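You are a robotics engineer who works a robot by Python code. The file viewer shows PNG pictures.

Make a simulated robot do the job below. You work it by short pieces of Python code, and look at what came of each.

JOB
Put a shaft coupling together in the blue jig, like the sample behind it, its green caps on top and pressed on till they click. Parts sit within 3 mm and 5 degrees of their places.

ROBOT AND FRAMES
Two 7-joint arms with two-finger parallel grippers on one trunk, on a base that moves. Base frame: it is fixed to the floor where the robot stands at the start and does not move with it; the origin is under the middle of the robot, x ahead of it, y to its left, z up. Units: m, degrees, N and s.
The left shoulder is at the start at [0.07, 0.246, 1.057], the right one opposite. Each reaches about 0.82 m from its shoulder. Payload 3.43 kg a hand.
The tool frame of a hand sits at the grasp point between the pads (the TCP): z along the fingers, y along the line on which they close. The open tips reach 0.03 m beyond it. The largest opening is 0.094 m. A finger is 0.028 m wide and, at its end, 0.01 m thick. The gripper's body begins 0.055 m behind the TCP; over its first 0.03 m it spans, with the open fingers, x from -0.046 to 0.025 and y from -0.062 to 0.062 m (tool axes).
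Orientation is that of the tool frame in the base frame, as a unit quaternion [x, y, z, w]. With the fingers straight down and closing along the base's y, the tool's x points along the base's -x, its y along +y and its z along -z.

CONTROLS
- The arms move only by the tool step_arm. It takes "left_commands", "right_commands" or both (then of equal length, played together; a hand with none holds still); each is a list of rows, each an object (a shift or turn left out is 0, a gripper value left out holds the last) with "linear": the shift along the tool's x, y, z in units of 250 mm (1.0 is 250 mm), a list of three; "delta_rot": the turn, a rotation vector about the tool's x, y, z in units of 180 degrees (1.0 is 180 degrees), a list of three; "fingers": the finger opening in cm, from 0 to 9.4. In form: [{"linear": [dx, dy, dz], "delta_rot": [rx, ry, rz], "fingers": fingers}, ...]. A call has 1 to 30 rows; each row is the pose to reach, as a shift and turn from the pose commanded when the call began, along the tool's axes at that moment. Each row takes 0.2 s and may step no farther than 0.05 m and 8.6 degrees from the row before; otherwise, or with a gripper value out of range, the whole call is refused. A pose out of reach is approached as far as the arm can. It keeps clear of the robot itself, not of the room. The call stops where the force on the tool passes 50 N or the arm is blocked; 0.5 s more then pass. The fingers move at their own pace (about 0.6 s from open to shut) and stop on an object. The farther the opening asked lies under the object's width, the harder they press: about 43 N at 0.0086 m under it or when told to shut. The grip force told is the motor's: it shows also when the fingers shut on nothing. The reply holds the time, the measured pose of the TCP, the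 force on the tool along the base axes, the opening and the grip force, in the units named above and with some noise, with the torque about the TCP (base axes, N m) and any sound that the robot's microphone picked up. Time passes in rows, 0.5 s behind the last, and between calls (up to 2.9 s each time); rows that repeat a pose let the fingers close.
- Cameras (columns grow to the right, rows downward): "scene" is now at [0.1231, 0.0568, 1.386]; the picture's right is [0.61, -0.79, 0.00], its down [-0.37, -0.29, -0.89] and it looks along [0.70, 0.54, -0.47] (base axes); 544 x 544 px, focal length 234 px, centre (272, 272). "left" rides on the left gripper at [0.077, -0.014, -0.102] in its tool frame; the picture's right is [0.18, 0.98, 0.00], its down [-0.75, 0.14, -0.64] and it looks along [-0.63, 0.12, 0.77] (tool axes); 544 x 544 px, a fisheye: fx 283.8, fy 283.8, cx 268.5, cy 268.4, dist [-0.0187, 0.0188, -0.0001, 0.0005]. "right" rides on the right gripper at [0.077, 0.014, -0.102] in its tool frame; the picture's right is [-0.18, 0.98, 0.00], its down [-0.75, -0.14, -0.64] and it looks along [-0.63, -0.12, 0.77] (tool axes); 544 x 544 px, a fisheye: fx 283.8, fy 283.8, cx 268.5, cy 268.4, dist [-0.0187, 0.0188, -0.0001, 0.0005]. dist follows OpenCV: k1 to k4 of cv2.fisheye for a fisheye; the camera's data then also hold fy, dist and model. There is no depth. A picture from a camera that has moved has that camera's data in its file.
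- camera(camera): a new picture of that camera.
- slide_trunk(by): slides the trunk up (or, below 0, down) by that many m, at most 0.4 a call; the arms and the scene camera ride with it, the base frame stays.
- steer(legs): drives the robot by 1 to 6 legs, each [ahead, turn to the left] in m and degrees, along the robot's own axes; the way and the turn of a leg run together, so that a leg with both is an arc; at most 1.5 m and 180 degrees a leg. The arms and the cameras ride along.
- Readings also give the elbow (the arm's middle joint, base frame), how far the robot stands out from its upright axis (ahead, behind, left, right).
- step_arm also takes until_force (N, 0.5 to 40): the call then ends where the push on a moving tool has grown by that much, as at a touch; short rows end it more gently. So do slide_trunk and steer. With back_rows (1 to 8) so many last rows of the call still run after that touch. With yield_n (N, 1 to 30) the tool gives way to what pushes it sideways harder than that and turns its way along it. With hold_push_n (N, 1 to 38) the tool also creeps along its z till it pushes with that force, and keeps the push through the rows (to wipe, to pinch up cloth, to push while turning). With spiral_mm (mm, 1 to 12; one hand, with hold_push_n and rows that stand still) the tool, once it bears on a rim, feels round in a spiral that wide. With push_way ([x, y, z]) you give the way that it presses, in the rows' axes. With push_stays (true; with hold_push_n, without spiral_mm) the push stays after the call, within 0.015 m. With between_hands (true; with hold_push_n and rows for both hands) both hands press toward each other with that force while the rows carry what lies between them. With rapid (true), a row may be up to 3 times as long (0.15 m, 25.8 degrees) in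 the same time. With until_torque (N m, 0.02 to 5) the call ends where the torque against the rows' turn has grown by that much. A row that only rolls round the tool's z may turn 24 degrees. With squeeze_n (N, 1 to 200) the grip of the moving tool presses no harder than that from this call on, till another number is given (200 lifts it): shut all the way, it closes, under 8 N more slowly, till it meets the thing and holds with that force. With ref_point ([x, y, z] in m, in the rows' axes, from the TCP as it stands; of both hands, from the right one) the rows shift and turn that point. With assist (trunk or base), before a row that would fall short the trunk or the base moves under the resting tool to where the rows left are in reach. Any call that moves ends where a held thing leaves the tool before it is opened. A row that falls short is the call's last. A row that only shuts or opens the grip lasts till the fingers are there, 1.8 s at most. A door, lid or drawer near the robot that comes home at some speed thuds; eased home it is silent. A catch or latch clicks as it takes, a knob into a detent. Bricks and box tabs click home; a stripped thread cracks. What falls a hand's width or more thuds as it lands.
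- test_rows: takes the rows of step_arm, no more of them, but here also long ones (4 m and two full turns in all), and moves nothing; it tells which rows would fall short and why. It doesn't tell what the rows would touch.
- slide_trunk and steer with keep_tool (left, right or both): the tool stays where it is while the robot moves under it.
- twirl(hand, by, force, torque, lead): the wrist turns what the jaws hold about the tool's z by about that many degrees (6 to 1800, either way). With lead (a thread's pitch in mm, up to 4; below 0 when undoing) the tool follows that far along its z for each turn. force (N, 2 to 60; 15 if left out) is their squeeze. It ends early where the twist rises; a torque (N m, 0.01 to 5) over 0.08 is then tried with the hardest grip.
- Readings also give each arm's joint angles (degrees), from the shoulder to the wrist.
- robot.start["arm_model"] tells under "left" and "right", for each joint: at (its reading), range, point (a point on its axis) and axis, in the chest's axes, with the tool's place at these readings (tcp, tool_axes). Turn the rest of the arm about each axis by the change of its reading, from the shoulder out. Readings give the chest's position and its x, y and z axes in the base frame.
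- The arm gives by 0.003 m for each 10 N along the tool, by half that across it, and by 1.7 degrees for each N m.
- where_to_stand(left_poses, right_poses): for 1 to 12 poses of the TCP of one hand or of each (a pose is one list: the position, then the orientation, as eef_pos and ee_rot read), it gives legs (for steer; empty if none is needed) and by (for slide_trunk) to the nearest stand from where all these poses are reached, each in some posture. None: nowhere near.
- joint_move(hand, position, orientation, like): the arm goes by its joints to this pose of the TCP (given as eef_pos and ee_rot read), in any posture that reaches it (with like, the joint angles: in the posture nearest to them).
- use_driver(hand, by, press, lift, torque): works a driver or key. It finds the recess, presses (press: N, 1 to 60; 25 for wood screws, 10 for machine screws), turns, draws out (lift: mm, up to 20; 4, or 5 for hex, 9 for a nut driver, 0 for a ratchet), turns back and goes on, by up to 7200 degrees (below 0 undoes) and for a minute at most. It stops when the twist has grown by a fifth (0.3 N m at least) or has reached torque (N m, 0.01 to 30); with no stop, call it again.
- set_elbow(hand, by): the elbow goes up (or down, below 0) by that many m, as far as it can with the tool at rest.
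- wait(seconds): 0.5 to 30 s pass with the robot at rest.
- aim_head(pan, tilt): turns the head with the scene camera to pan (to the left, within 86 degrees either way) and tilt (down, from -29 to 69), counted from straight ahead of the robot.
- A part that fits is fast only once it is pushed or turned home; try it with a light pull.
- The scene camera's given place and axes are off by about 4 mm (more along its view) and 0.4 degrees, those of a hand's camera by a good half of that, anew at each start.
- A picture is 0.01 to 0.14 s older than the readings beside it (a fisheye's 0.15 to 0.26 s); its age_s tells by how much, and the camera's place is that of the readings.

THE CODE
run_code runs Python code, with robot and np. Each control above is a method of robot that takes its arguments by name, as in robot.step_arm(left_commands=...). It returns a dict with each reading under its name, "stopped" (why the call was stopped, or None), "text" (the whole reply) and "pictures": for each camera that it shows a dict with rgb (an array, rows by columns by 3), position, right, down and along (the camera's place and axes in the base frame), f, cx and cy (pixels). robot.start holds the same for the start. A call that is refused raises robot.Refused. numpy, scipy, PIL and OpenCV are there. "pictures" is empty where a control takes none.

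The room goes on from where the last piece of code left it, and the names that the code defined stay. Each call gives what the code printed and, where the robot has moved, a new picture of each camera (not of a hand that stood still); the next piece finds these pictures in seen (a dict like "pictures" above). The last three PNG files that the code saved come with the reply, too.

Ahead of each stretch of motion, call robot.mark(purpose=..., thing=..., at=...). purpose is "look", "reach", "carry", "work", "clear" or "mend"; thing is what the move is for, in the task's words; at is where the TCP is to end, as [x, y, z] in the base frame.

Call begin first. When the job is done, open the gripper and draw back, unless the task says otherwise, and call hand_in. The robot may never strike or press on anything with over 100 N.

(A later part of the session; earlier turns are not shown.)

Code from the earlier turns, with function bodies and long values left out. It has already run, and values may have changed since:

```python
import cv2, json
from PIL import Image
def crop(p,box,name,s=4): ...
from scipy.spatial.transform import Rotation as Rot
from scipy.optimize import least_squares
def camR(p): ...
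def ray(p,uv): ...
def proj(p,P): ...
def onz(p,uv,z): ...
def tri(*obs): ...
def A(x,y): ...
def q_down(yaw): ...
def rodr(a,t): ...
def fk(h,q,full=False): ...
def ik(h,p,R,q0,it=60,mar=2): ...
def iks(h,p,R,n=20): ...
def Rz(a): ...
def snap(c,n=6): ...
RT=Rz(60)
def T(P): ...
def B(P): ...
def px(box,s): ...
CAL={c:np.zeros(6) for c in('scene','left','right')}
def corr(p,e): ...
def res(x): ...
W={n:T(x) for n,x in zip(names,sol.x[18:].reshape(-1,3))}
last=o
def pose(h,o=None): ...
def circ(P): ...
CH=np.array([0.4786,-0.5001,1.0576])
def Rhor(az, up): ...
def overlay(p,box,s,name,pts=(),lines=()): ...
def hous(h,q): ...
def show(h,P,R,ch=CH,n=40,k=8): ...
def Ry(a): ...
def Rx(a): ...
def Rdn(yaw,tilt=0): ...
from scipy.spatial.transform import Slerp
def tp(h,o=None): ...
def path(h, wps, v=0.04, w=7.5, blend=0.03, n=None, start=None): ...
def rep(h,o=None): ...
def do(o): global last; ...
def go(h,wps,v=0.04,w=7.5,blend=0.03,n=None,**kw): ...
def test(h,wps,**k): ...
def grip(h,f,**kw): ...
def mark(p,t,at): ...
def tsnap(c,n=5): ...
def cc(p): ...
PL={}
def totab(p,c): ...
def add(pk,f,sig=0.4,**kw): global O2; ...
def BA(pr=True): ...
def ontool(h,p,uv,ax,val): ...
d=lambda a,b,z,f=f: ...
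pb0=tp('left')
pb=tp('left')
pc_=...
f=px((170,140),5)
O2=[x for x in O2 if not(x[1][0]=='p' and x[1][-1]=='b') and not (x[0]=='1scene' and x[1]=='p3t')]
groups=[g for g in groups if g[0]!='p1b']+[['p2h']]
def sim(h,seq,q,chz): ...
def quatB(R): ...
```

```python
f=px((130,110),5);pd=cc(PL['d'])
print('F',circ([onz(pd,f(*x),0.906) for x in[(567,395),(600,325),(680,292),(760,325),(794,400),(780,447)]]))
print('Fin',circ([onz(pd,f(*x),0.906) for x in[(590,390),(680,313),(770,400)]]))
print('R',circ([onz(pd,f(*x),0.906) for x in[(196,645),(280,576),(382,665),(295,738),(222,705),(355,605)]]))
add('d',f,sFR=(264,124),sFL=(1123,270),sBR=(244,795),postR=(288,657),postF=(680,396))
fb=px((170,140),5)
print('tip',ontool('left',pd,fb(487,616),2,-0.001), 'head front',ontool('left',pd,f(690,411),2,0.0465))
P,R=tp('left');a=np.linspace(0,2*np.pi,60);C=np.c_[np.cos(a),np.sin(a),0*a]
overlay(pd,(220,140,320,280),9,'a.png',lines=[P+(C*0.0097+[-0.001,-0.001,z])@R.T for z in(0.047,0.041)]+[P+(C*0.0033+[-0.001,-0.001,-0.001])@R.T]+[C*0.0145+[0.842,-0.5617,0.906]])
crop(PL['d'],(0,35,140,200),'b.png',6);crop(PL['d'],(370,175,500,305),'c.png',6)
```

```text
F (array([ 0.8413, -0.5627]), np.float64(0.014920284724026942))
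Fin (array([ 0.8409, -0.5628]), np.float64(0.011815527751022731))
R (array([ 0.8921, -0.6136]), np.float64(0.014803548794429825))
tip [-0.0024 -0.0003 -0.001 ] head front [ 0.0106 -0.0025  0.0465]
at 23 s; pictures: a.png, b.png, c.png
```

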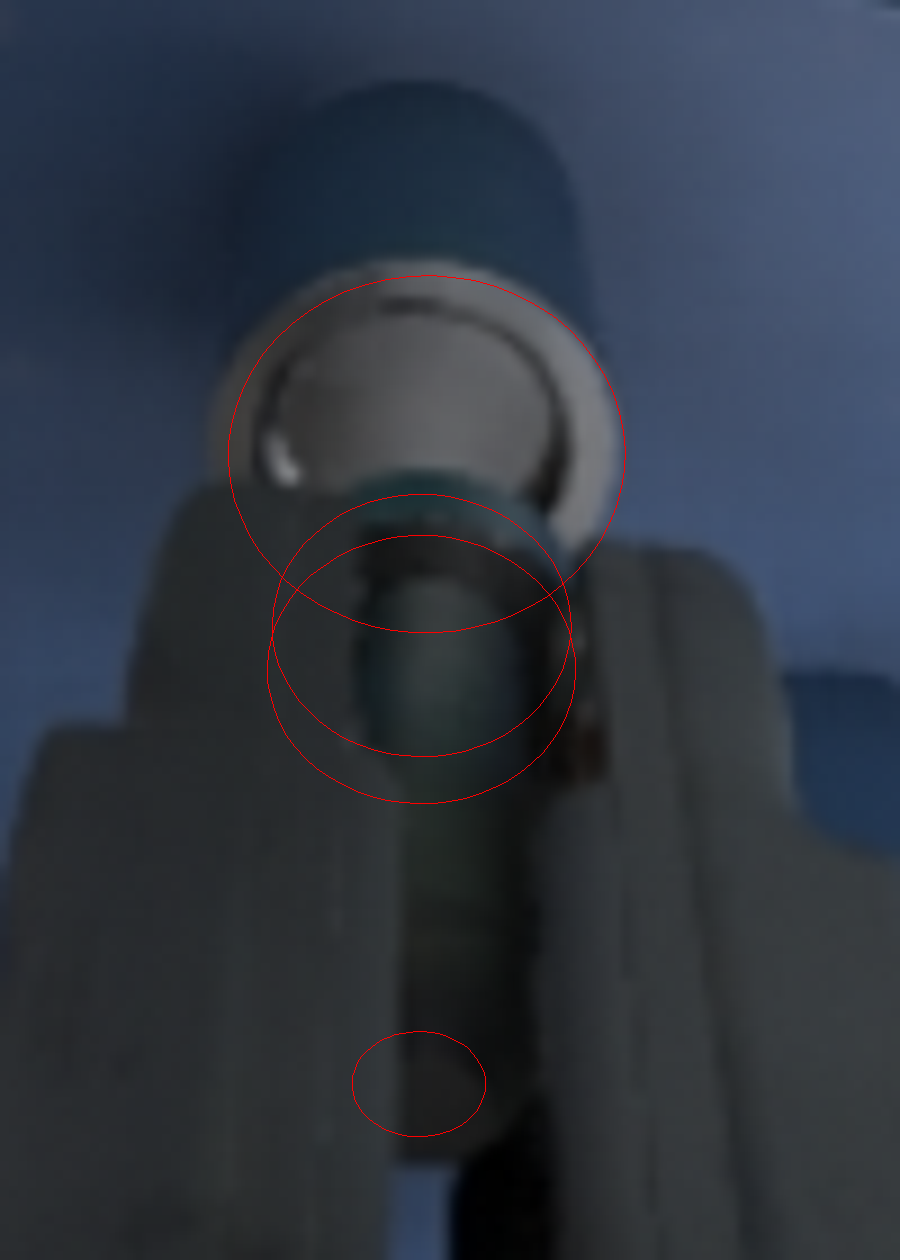

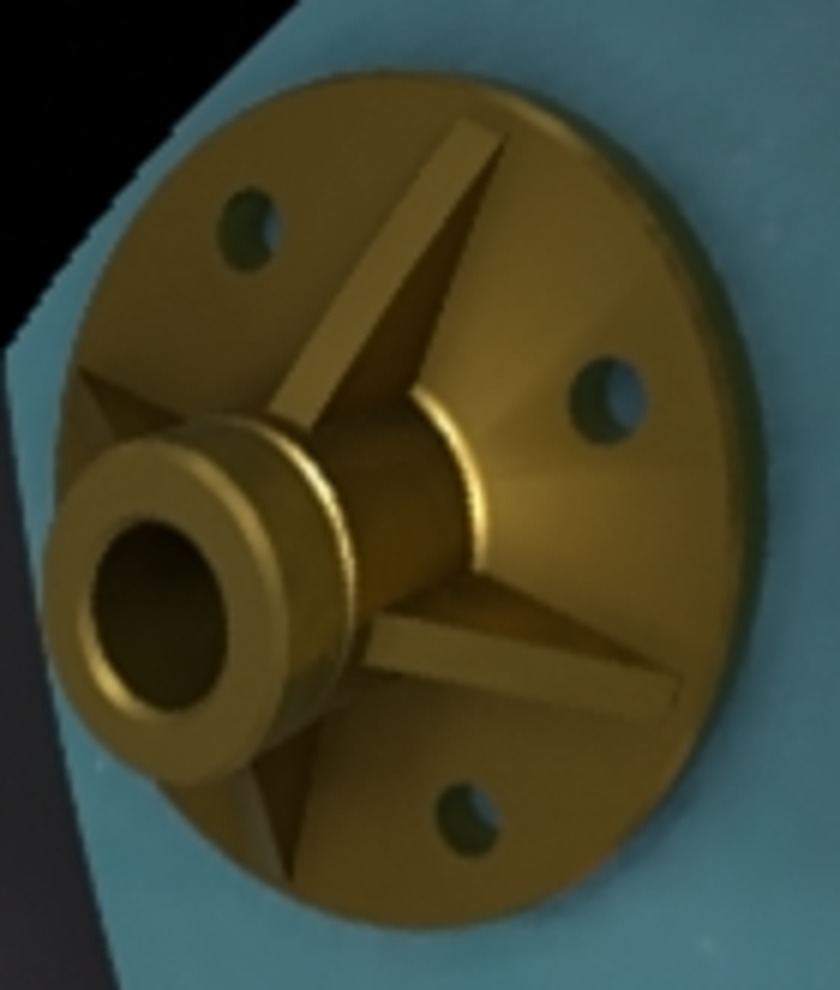

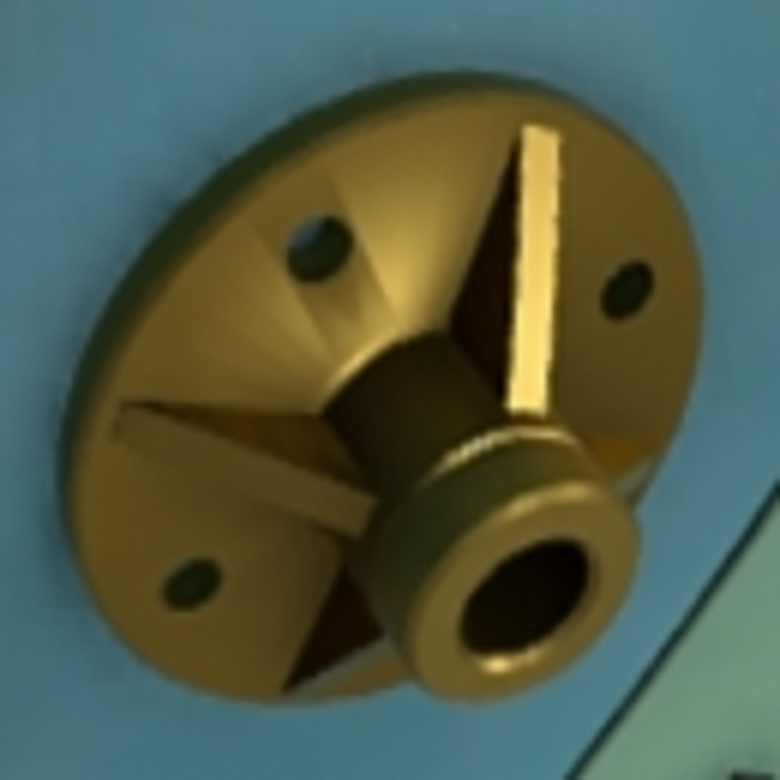

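```python
add('d',px((0,35),6),hubR=(154,614),hR1=(468,820),hR2=(608,400),hR3=(250,228))
add('d',px((370,175),6),hubL=(524,603),hL1=(628,290),hL2=(320,248),hL3=(192,584))
go('left',[((0.8417,-0.5619,0.965),None,None),((0.8417,-0.5619,0.942),None,None)],v=0.005,until_force=4)
crop(tsnap('left'),(220,140,320,280),'a.png',6)
Image.fromarray(tsnap('right')['rgb']).crop((130,50,260,180)).resize((910,910),Image.BICUBIC).rotate(90,expand=True).save('b.png')
```

```text
left p [ 0.8409 -0.5626  0.9561] z [-0.001  0.005 -1.   ] y [0.004 1.    0.005] F [-0.2 -0.4  0.1] M [0.01 0.01 0.01] w 0.0109 19.8 q [147.2, -12.0, 47.8, 105.9, -9.4, -53.5, 77.6] chz 1.1376 stopped in row 7 (left hand): the force on the tool changed by as much as was asked; the commanded pose now lies on the row's line, as far along as the tool got ["left joints allow a turn about the tool's z of: [330.0, -20.0]", "stopped in row 7 (left hand): the force on the tool changed by as much as was asked; the commanded pose now lies on the row's line, as far along as the tool got"]
at 25 s; pictures: scene, left, a.png, b.png
```

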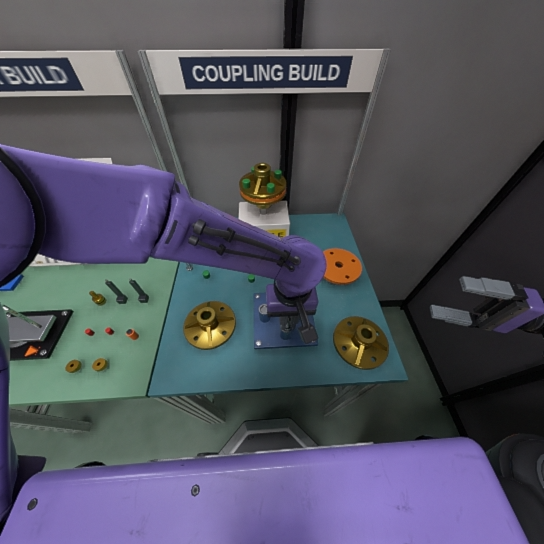

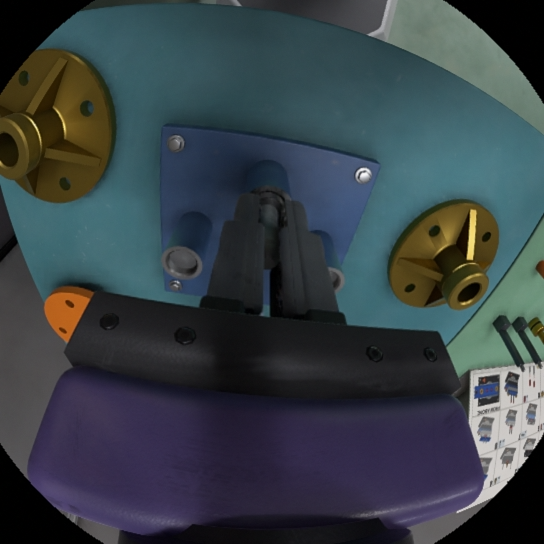

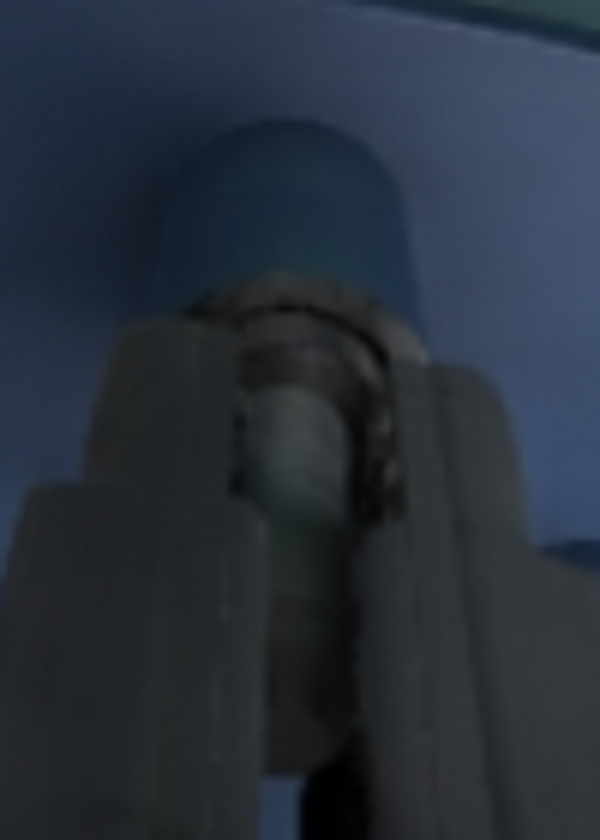

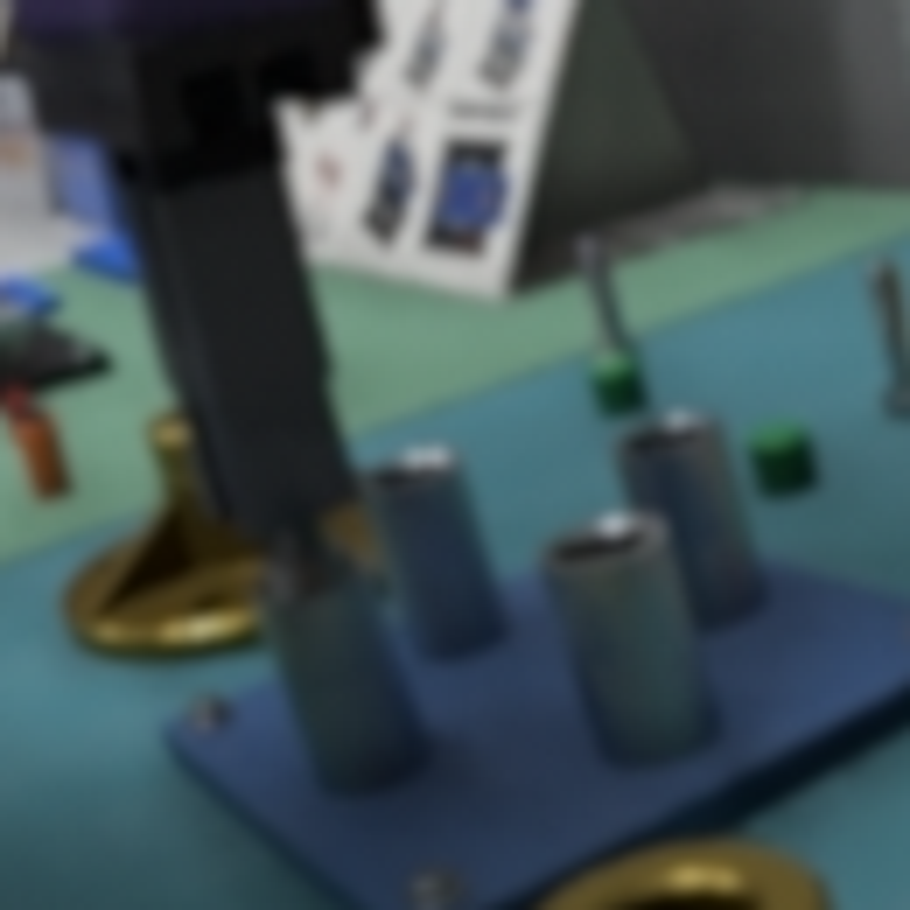

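```python
PL['e']=tsnap('left',12)
def enh(p,g=0.55):
    q=dict(p);q['rgb']=(255*(p['rgb']/255.)**g).astype(np.uint8);return q
def stretch(p,box):
    q=dict(p);c=p['rgb'][box[1]:box[3],box[0]:box[2]];lo,hi=np.percentile(c,0.5),np.percentile(c,99.7);q['rgb']=np.clip((p['rgb'].astype(float)-lo)/(hi-lo)*255,0,255).astype(np.uint8);return q
bx=(235,165,305,275);crop(stretch(PL['e'],bx),bx,'a.png',10)
crop(enh(PL['e']),(150,115,390,305),'b.png',6)
crop(stretch(PL['b0'],bx),bx,'c.png',10)
```

```text
at 25 s; pictures: a.png, b.png, c.png
```

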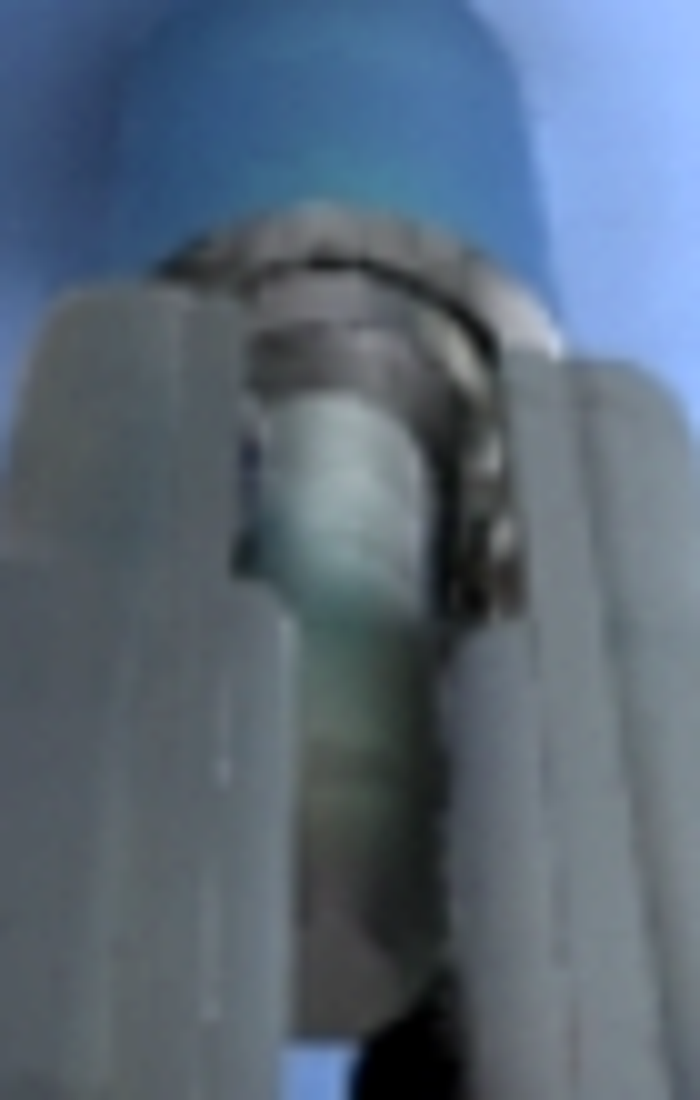

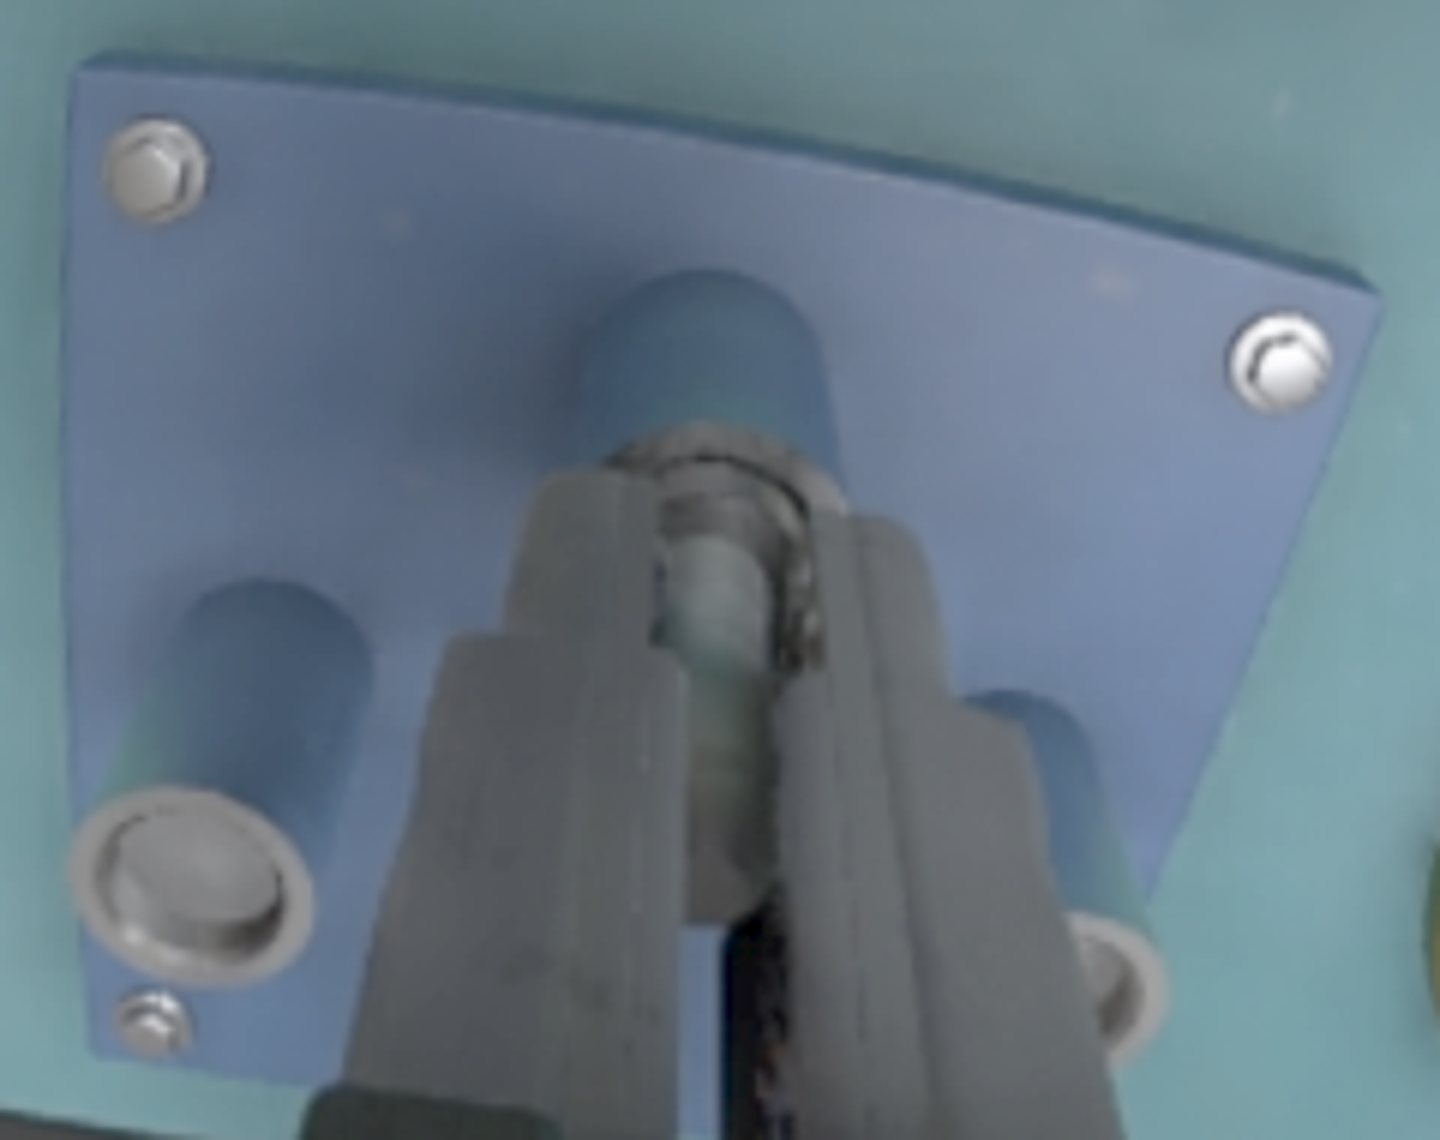

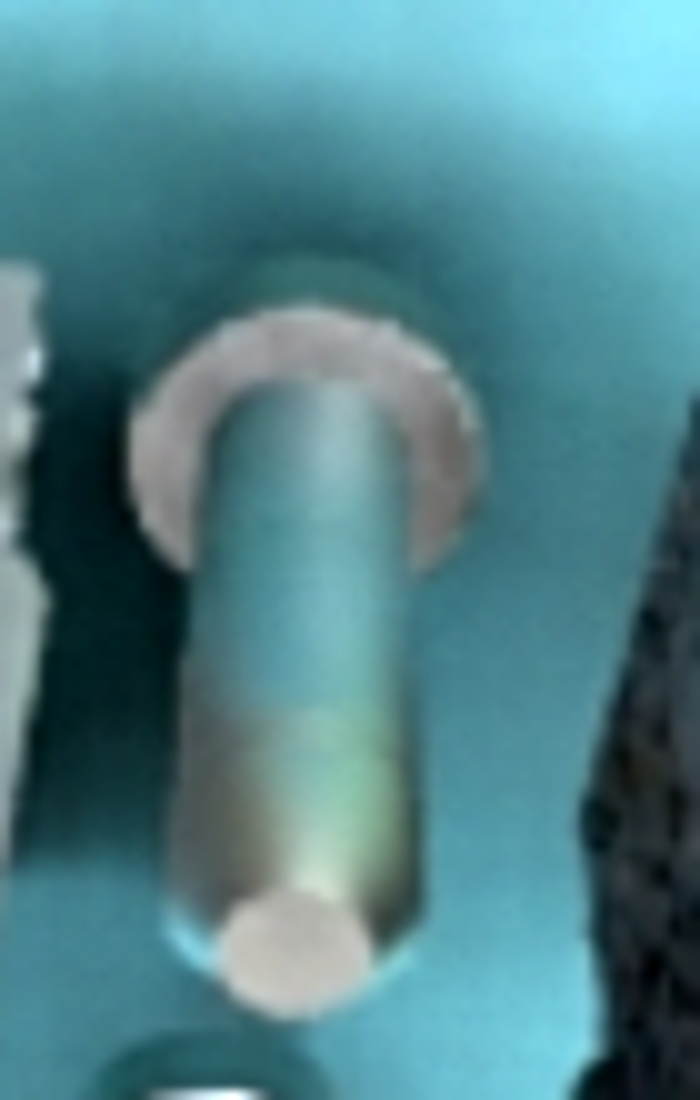

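```python
add('e',px((150,115),6),sFR=(150,176),sFL=(1285,368),sBR=(151,1030),postR=(192,886))
HC={}
def camtool(h,pk,PR):
    P,R=PR;q=dict(PL[pk]);q['position']=R.T@(q['position']-P)
    for k in('right','down','along'): q[k]=R.T@q[k]
    return q
HC['left']=camtool('left','e',tp('left'));HC['right']=camtool('right','r2',tp('right'))
print(HC['left']['position'],HC['left']['along'],HC['right']['position'])
FO=[('left',px((170,140),7)(484,365),px((170,140),7)(950,447)),('left',px((170,140),5)(448,278),px((170,140),5)(580,300)),('left',px((40,170),3)(414,43),px((40,170),3)(962,136))]
def BA(pr=True,dp=0.0008,dr=0.002):
    names=sorted({x[1] for x in O2});pks=sorted({x[0] for x in O2});ni={n:i for i,n in enumerate(names)}
    for n in names:
        if n not in W: W[n]=tri(*[(cc(PL[x[0]]),x[2]) for x in O2 if x[1]==n])[0]
    by={pk:([ni[x[1]] for x in O2 if x[0]==pk],np.array([x[2] for x in O2 if x[0]==pk]),np.array([x[3] for x in O2 if x[0]==pk])) for pk in pks}
    N=len(names)
    def res(x):
        E={c:x[6*i:6*i+6] for i,c in enumerate(CAL)};X=x[18:18+3*N].reshape(-1,3);D=x[18+3*N:].reshape(-1,6);r=[]
        for j,pk in enumerate(pks):
            i,uv,sg=by[pk];r.append(((proj(corr(PL[pk],E[PL[pk]['cam']]+D[j]),X[i])-uv)/sg[:,None]).ravel())
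        r.append((D/[dp,dp,dp,dr,dr,dr]).ravel())
        for c in E: r.append(E[c]/((1 if c=='scene' else .55)*np.array([.003,.003,.005,.005,.005,.005])))
        for g in groups:
            z=np.array([X[ni[k],2] for k in g if k in ni]);r.append((z-z.mean())/0.0002)
        for h,a_,b_ in FO:
            p=corr(HC[h],E[h]);r.append([(onz(p,a_,0.03)+onz(p,b_,0.03))[1]/2/0.0003])
        return np.concatenate(r)
    sol=least_squares(res,np.r_[np.concatenate(list(CAL.values())),np.array([W[n] for n in names]).ravel(),np.zeros(6*len(pks))],x_scale=0.002,loss='soft_l1',f_scale=2)
    for i,c in enumerate(CAL): CAL[c]=sol.x[6*i:6*i+6]
    for n in names: W[n]=sol.x[18+3*ni[n]:21+3*ni[n]]
    print('cost',sol.cost,len(O2));print(sol.x[:18].reshape(3,6));D=dict(zip(pks,sol.x[18+3*N:].reshape(-1,6)))
    for k in D: print(k,(D[k]*1000).round(1),end='; ')
    print()
    if pr:
        for g in groups: print(' '.join(f'{k}{W[k]}' for k in g if k in ni))
    for pk,k,uv,sg in O2:
        e=proj(corr(PL[pk],CAL[PL[pk]['cam']]+D[pk]),W[k])-uv
        if np.abs(e).max()>1.0: print('  bad',pk,k,e)
BA()
pe=cc(PL['e']);f=px((235,165),10);z=W['postF'][2]
print([onz(pe,f(*x),z) for x in[(160,268),(335,203),(555,340),(335,262),(490,338)]])
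f=px((150,115),6);print(circ([onz(pe,f(*x),z) for x in[(70,865),(175,786),(314,905),(215,987),(110,945),(270,820)]]))
f=px((235,165),10);pb_=cc(PL['b0'])
for z in(0.85,0.856): print(circ([onz(pb_,f(*x),z) for x in[(127,455),(310,303),(486,465),(185,570),(420,572)]]))
print(onz(pb_,f(295,955),W['p2t'][2]))
```

```text
[ 0.076  -0.0133 -0.1024] [-0.6304  0.119   0.7671] [ 0.076   0.0128 -0.1026]
cost 83.87082372939138 123
[[ 0.0019  0.0004  0.001  -0.0054  0.0031 -0.0094]
 [-0.     -0.0004  0.0043  0.0025 -0.0026  0.0012]
 [ 0.0011  0.0005 -0.0058 -0.0002  0.0036 -0.0004]]
1left [ 0.8 -0.  -0.   0.8  0.2 -0. ]; 1right [ 0.2  0.1 -0.3 -0.1  1.7 -0.2]; 1scene [ 0.1  0.   0.  -0.8  0.5 -1.1]; a [-0.3  0.8 -3.3  0.3 -0.4 -4.6]; b0 [-1.3  0.2 -0.  -0.1 -1.1 -0.2]; c [-0.3 -0.6  0.3  0.1 -0.6  2.4]; d [ 0.3  0.4  0.8 -0.9  0.3  0.3]; e [ 0.4 -1.   1.   1.   0.1  1.5]; 
postF[ 0.8419 -0.5619  0.9066] postL[ 0.8922 -0.5117  0.9066] postR[ 0.892  -0.6123  0.9066] postB[ 0.9422 -0.5621  0.9066]
sFL[ 0.8237 -0.4935  0.8632] sFR[ 0.8234 -0.63    0.8632] sBL[ 0.9597 -0.4941  0.8632] sBR[ 0.9595 -0.6308  0.8633]
hubL[ 0.8859 -0.3655  0.9038] hubR[ 0.8151 -0.7514  0.9038]
hL1[ 0.8455 -0.3356  0.8596] hL2[ 0.8557 -0.4056  0.8596] hL3[ 0.9257 -0.3957  0.8596] hR1[ 0.8627 -0.7343  0.8596] hR2[ 0.7983 -0.7041  0.8596] hR3[ 0.7681 -0.7685  0.8596]
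dC[ 1.0502 -0.7475  0.8771] d1[ 1.0018 -0.7606  0.8771] d2[ 1.0634 -0.7964  0.8771] d3[ 1.0372 -0.6995  0.8771]
c1[ 1.0486 -0.3387  0.8638] c2[ 1.0268 -0.4767  0.8638] c3[ 1.0112 -0.5971  0.8637] c4[ 1.0915 -0.5964  0.8637]
p1t[ 1.0826 -0.2823  0.8979] p2t[ 1.0252 -0.2852  0.898 ] p3t[ 1.0934 -0.4596  0.8979] p4t[ 1.0574 -0.5457  0.8979]
bBL[ 1.1643 -0.4437  0.8506] bBR[ 1.1638 -0.6019  0.8506]
p2h[ 1.0247 -0.2853  0.8525]
  bad a bBL [0.3718 1.8696]
  bad c sFL [ 1.0685 -0.1659]
[array([ 0.8345, -0.5733,  0.9066]), array([ 0.8288, -0.5642,  0.9066]), array([ 0.8349, -0.5502,  0.9066]), array([ 0.8324, -0.5635,  0.9066]), array([ 0.8355, -0.5539,  0.9066])]
(array([ 0.8944, -0.6131]), np.float64(0.014783971029470282))
(array([ 1.0259, -0.2836]), np.float64(0.010189183115289456))
(array([ 1.0228, -0.2841]), np.float64(0.009768313312034288))
[ 1.0248 -0.2838  0.898 ]
at 25 s; pictures: none, as the robot has not moved
```

```python
def shift(a,b,box):
    g=lambda p:cv2.cvtColor(p['rgb'][box[1]:box[3],box[0]:box[2]],cv2.COLOR_RGB2GRAY).astype(np.float32)
    Wm=np.eye(2,3,dtype=np.float32);_,Wm=cv2.findTransformECC(g(a),g(b),Wm,cv2.MOTION_TRANSLATION);return Wm[:,2]
print(PL['e']['position'],PL['e']['along'])
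for i in range(4):
    o=robot.camera(camera='left');p=o['pictures']['left'];print(T(p['position']),T(p['along']),p['age_s'],shift(PL['e'],p,(150,115,230,300)),o['text'],o['taken'])
print(T(seen['left']['position']),T(seen['left']['along']),shift(PL['e'],seen['left'],(150,115,230,300)))
for k,PR in(('b0',pb0),('b',pb),('c',pc_)): print(camtool('left',k,PR)['position'],camtool('left',k,PR)['along'],PL[k]['position'])
print(shift(PL['b0'],PL['b'],(60,120,200,260)))
print(PL['r2']['position'],T(robot.camera(camera='right')['pictures']['right']['position']),shift(PL['r2'],tsnap('right'),(30,90,150,230)))
print(PL['s2']['position'],T(robot.camera(camera='scene')['pictures']['scene']['position']),shift(PL['s2'],tsnap('scene'),(320,300,420,400)))
```

```text
[ 0.7649 -0.5761  1.0585] [ 0.6298  0.1204 -0.7674]
[ 0.7649 -0.5761  1.0585] [ 0.6298  0.1204 -0.7674] 0.223 [-0.0111 -0.0062] taken 
[ 0.7649 -0.5761  1.0585] [ 0.6298  0.1204 -0.7674] 0.223 [0.0121 0.0001] taken 
[ 0.7649 -0.5761  1.0585] [ 0.6298  0.1204 -0.7674] 0.223 [0.0062 0.0027] taken 
[ 0.7649 -0.5761  1.0585] [ 0.6298  0.1204 -0.7674] 0.223 [0.0022 0.0029] taken 
[ 0.7649 -0.5761  1.0585] [ 0.6298  0.1204 -0.7674] [0.0019 0.0048]
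[ 0.0775 -0.0122 -0.1025] [-0.6305  0.1182  0.767 ] [ 0.9479 -0.2956  0.9988]
[ 0.0776 -0.0122 -0.1025] [-0.6301  0.1182  0.7674] [ 0.9475 -0.2955  0.9991]
[ 0.0767 -0.0138 -0.1032] [-0.6303  0.1191  0.7672] [ 0.8685 -0.4167  1.0882]
[-0.2663  2.0266]
[ 0.717  -0.9762  1.0428] [ 0.7172 -0.9764  1.0428] [ 1.7179 -0.4326]
[ 0.6043 -0.5072  1.4295] [ 0.604  -0.5075  1.4304] [-0.1183  0.1273]
at 25 s; pictures: none, as the robot has not moved
```

```python
def rel(h,*ds,R=None,**kw):
    P,_=tp(h);return go(h,[(P+np.array(d),R,None) for d in ds],**kw)
def side(name,box=(130,50,260,180),s=7):
    Image.fromarray(enh(tsnap('right'),0.7)['rgb']).crop(box).resize(((box[2]-box[0])*s,(box[3]-box[1])*s),Image.BICUBIC).rotate(90,expand=True).save(name)
rel('left',(0.0017,0.001,0),(0.0017,0.001,-0.012),v=0.003,blend=0.0005,until_force=5)
crop(stretch(tsnap('left'),bx),bx,'a.png',8);side('b.png')
```

```text
left p [ 0.8407 -0.5608  0.9533] z [-0.006  0.006 -1.   ] y [0.003 1.    0.006] F [-2.   1.1 -0.7] M [-0.01  0.11  0.  ] w 0.0109 20.3 q [146.9, -11.9, 47.5, 105.8, -9.3, -53.5, 77.2] chz 1.1375 stopped in row 5 (left hand): the force on the tool changed by as much as was asked; the commanded pose now lies on the row's line, as far along as the tool got ["left joints allow a turn about the tool's z of: [330.0, -20.0]", "stopped in row 5 (left hand): the force on the tool changed by as much as was asked; the commanded pose now lies on the row's line, as far along as the tool got"]
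at 27 s; pictures: scene, a.png, b.png
```

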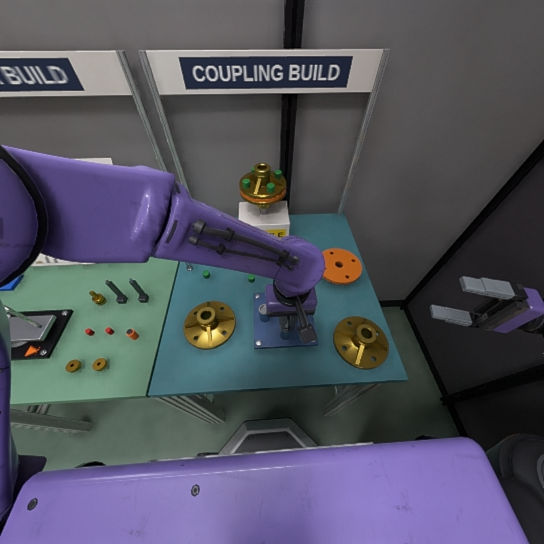

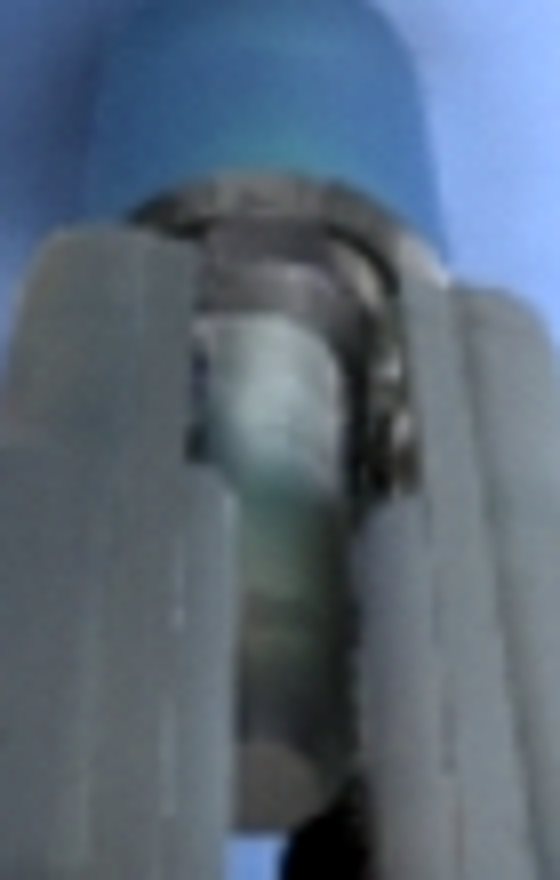

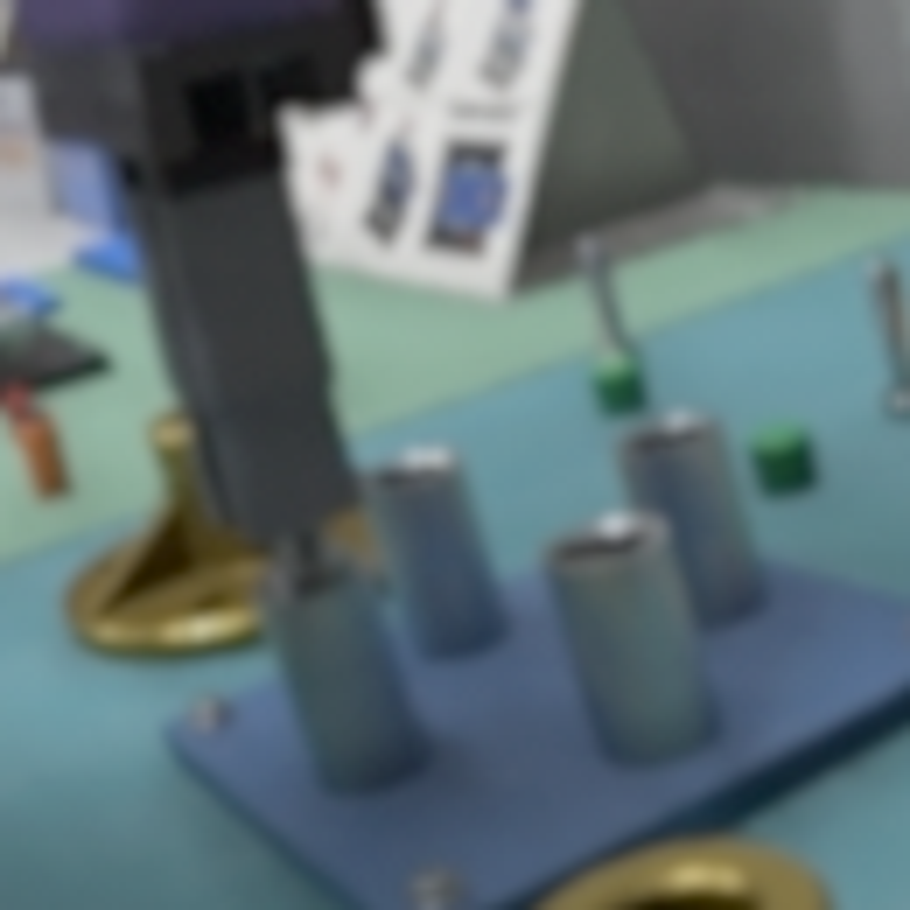

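```python
p_=tsnap('left');crop(stretch(p_,bx),bx,'c.png',8);print(p_['position'])
rel('left',(-0.0008,0.0003,-0.001),(-0.0008,0.0003,-0.010),v=0.002,blend=0.0005,until_force=8,yield_n=1)
crop(stretch(tsnap('left'),bx),bx,'a.png',8);side('b.png')
```

```text
[ 0.7659 -0.574   1.0571]
left p [ 0.8419 -0.5608  0.9499] z [-0.006  0.006 -1.   ] y [0.003 1.    0.006] F [-2.1 -0.5  0.2] M [ 0.02  0.08 -0.01] w 0.0109 20.0 q [146.6, -12.4, 47.2, 105.9, -9.6, -52.6, 76.9] chz 1.1375 stopped in row 7 (left hand): the force on the tool changed by as much as was asked; the commanded pose now lies on the row's line, as far along as the tool got ["left joints allow a turn about the tool's z of: [330.0, -10.0]", "stopped in row 7 (left hand): the force on the tool changed by as much as was asked; the commanded pose now lies on the row's line, as far along as the tool got"]
at 29 s; pictures: scene, left, c.png, a.png, b.png
```

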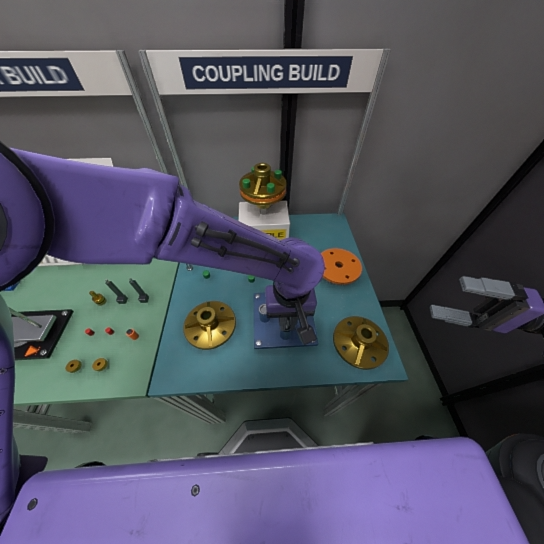

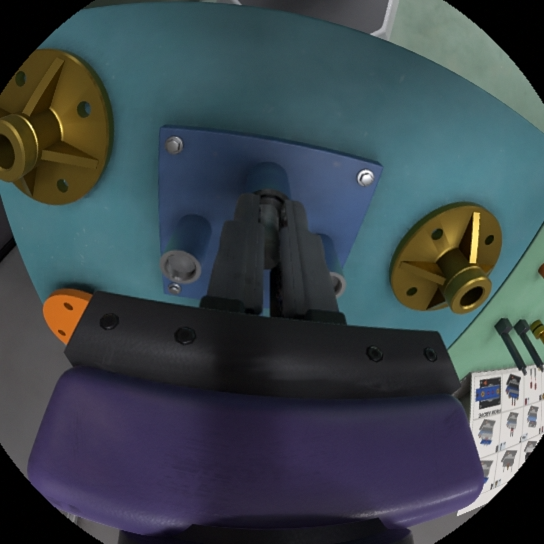

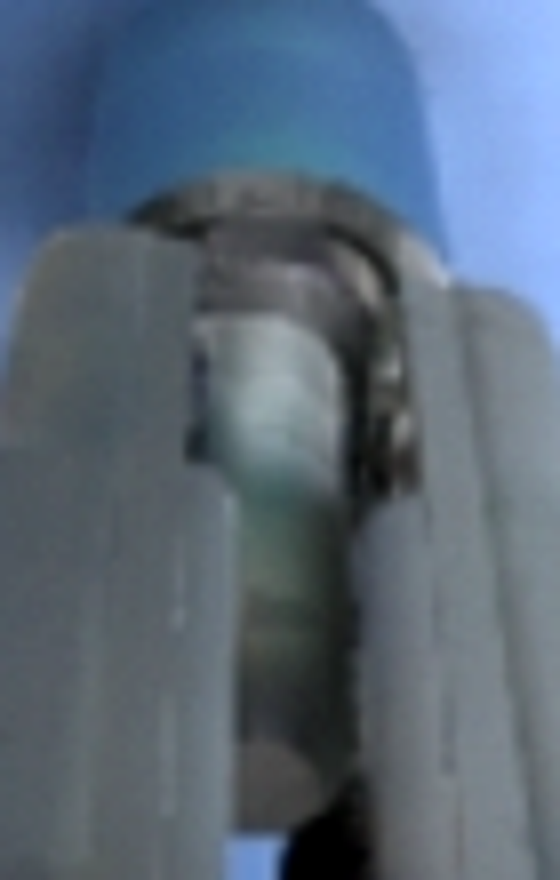

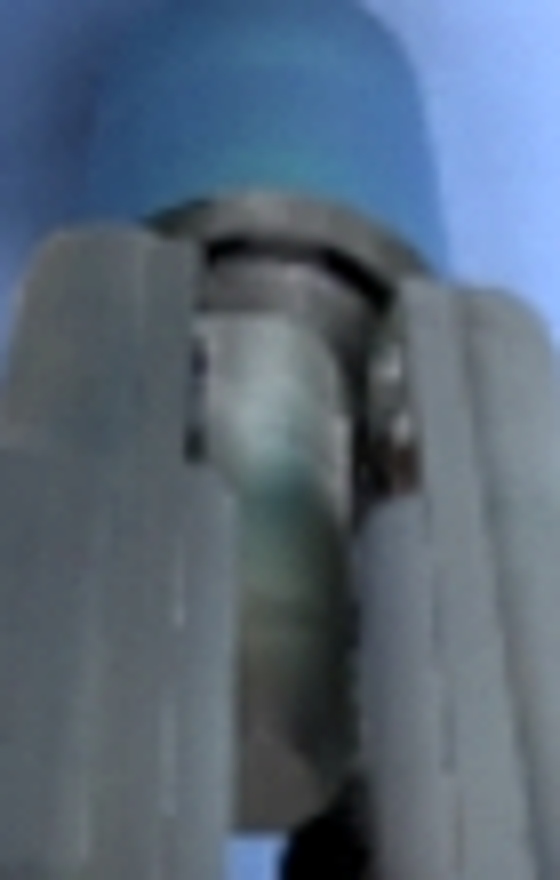

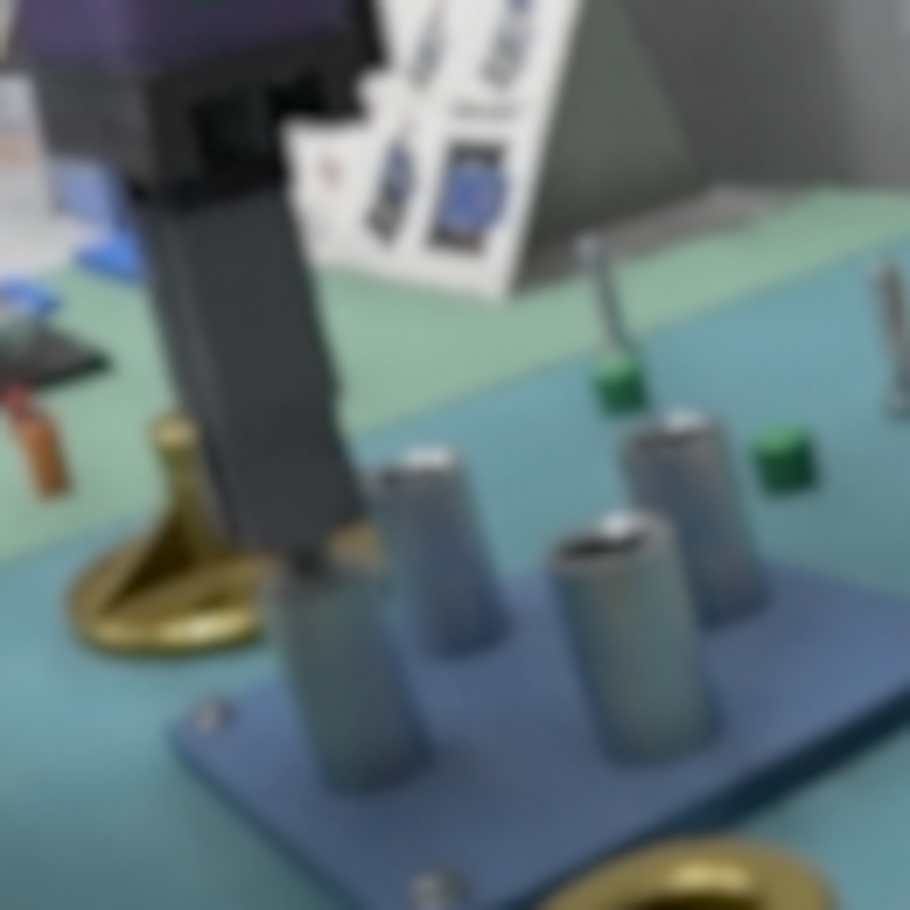

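```python
HC['left']['position']=np.array([0.077,-0.0133,-0.1023])
def tcam(h,p=None):
    # picture with its pose made from the TCP reading and the fixed hand-eye
    P,R=tp(h);q=corr(HC[h],CAL[h]);q['position']=P+R@q['position']
    for k in('right','down','along'): q[k]=R@q[k]
    q['rgb']=(p or tsnap(h,6))['rgb'];return q
seat1=tcam('left');f=px((235,165),8)
print('seated: ring',[onz(seat1,f(*x),0.9066) for x in[(150,222),(275,186),(430,270)]],'head top',[onz(seat1,f(*x),0.9066) for x in[(215,262),(275,256),(375,305)]],tp('left')[0])
def opengo(h,f,wps,**kw):
    k={a:kw.pop(a) for a in('v','w','blend') if a in kw}
    last[h+'_gripper_width']=f/100
    o=do(robot.step_arm(**{h+'_commands':[{'fingers':f}]+path(h,wps,**k)},**kw));rep(h);return o
P,_=tp('left');t=np.array([1.0826,-0.2823,0.897])
mark('clear','bolt',P+[0,0,0.05]);grip('left',3.0)
mark('reach','bolt',t)
go('left',[(P+[0,0,0.06],None,None),(t+[0,0,0.085],Rdn(0),None),(t,None,None)],blend=0.025)
```

```text
seated: ring [array([ 0.8318, -0.57  ,  0.9066]), array([ 0.8277, -0.5621,  0.9066]), array([ 0.832 , -0.5505,  0.9066])] head top [array([ 0.8341, -0.5651,  0.9066]), array([ 0.8329, -0.5611,  0.9066]), array([ 0.8353, -0.5536,  0.9066])] [ 0.8419 -0.5608  0.9499]
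left p [ 0.8432 -0.5605  0.949 ] z [-0.006  0.006 -1.   ] y [0.003 1.    0.006] F [0.2 0.7 0.1] M [0.02 0.01 0.02] w 0.03 0.0 q [146.5, -12.4, 47.1, 105.7, -9.5, -52.7, 76.9] chz 1.1376 None ["left joints allow a turn about the tool's z of: [330.0, -10.0]"]
left p [ 1.0823 -0.2824  0.8975] z [ 0.002 -0.001 -1.   ] y [ 0.004  1.    -0.001] F [ 0.3 -0.2 -0.7] M [ 0.01 -0.02  0.01] w 0.03 0.1 q [119.5, 16.5, 26.3, 73.3, -19.9, -66.1, 40.7] chz 1.1379 None ["left joints allow a turn about the tool's z of: [240.0, -160.0]"]
at 33 s; pictures: scene, left
```

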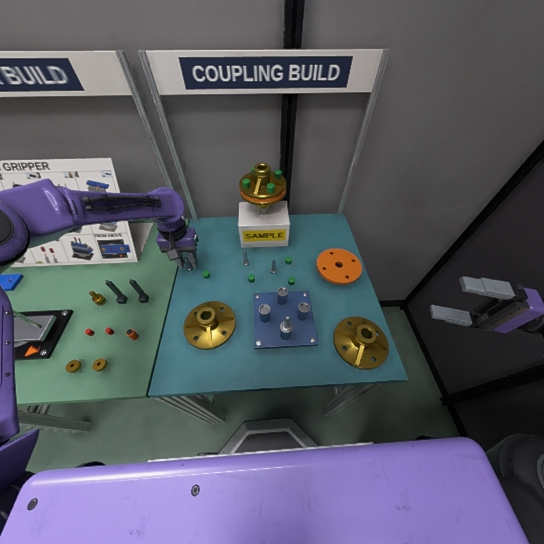

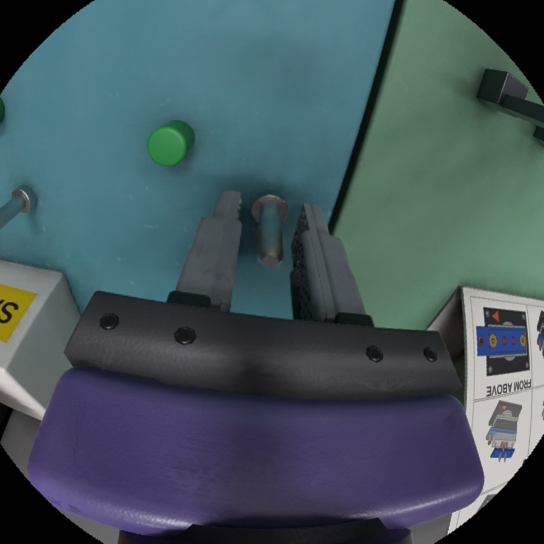

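```python
g2=tcam('left');bx2=(215,165,325,285);crop(stretch(g2,bx2),bx2,'a.png',8);side('b.png')
```

```text
at 33 s; pictures: a.png, b.png
```

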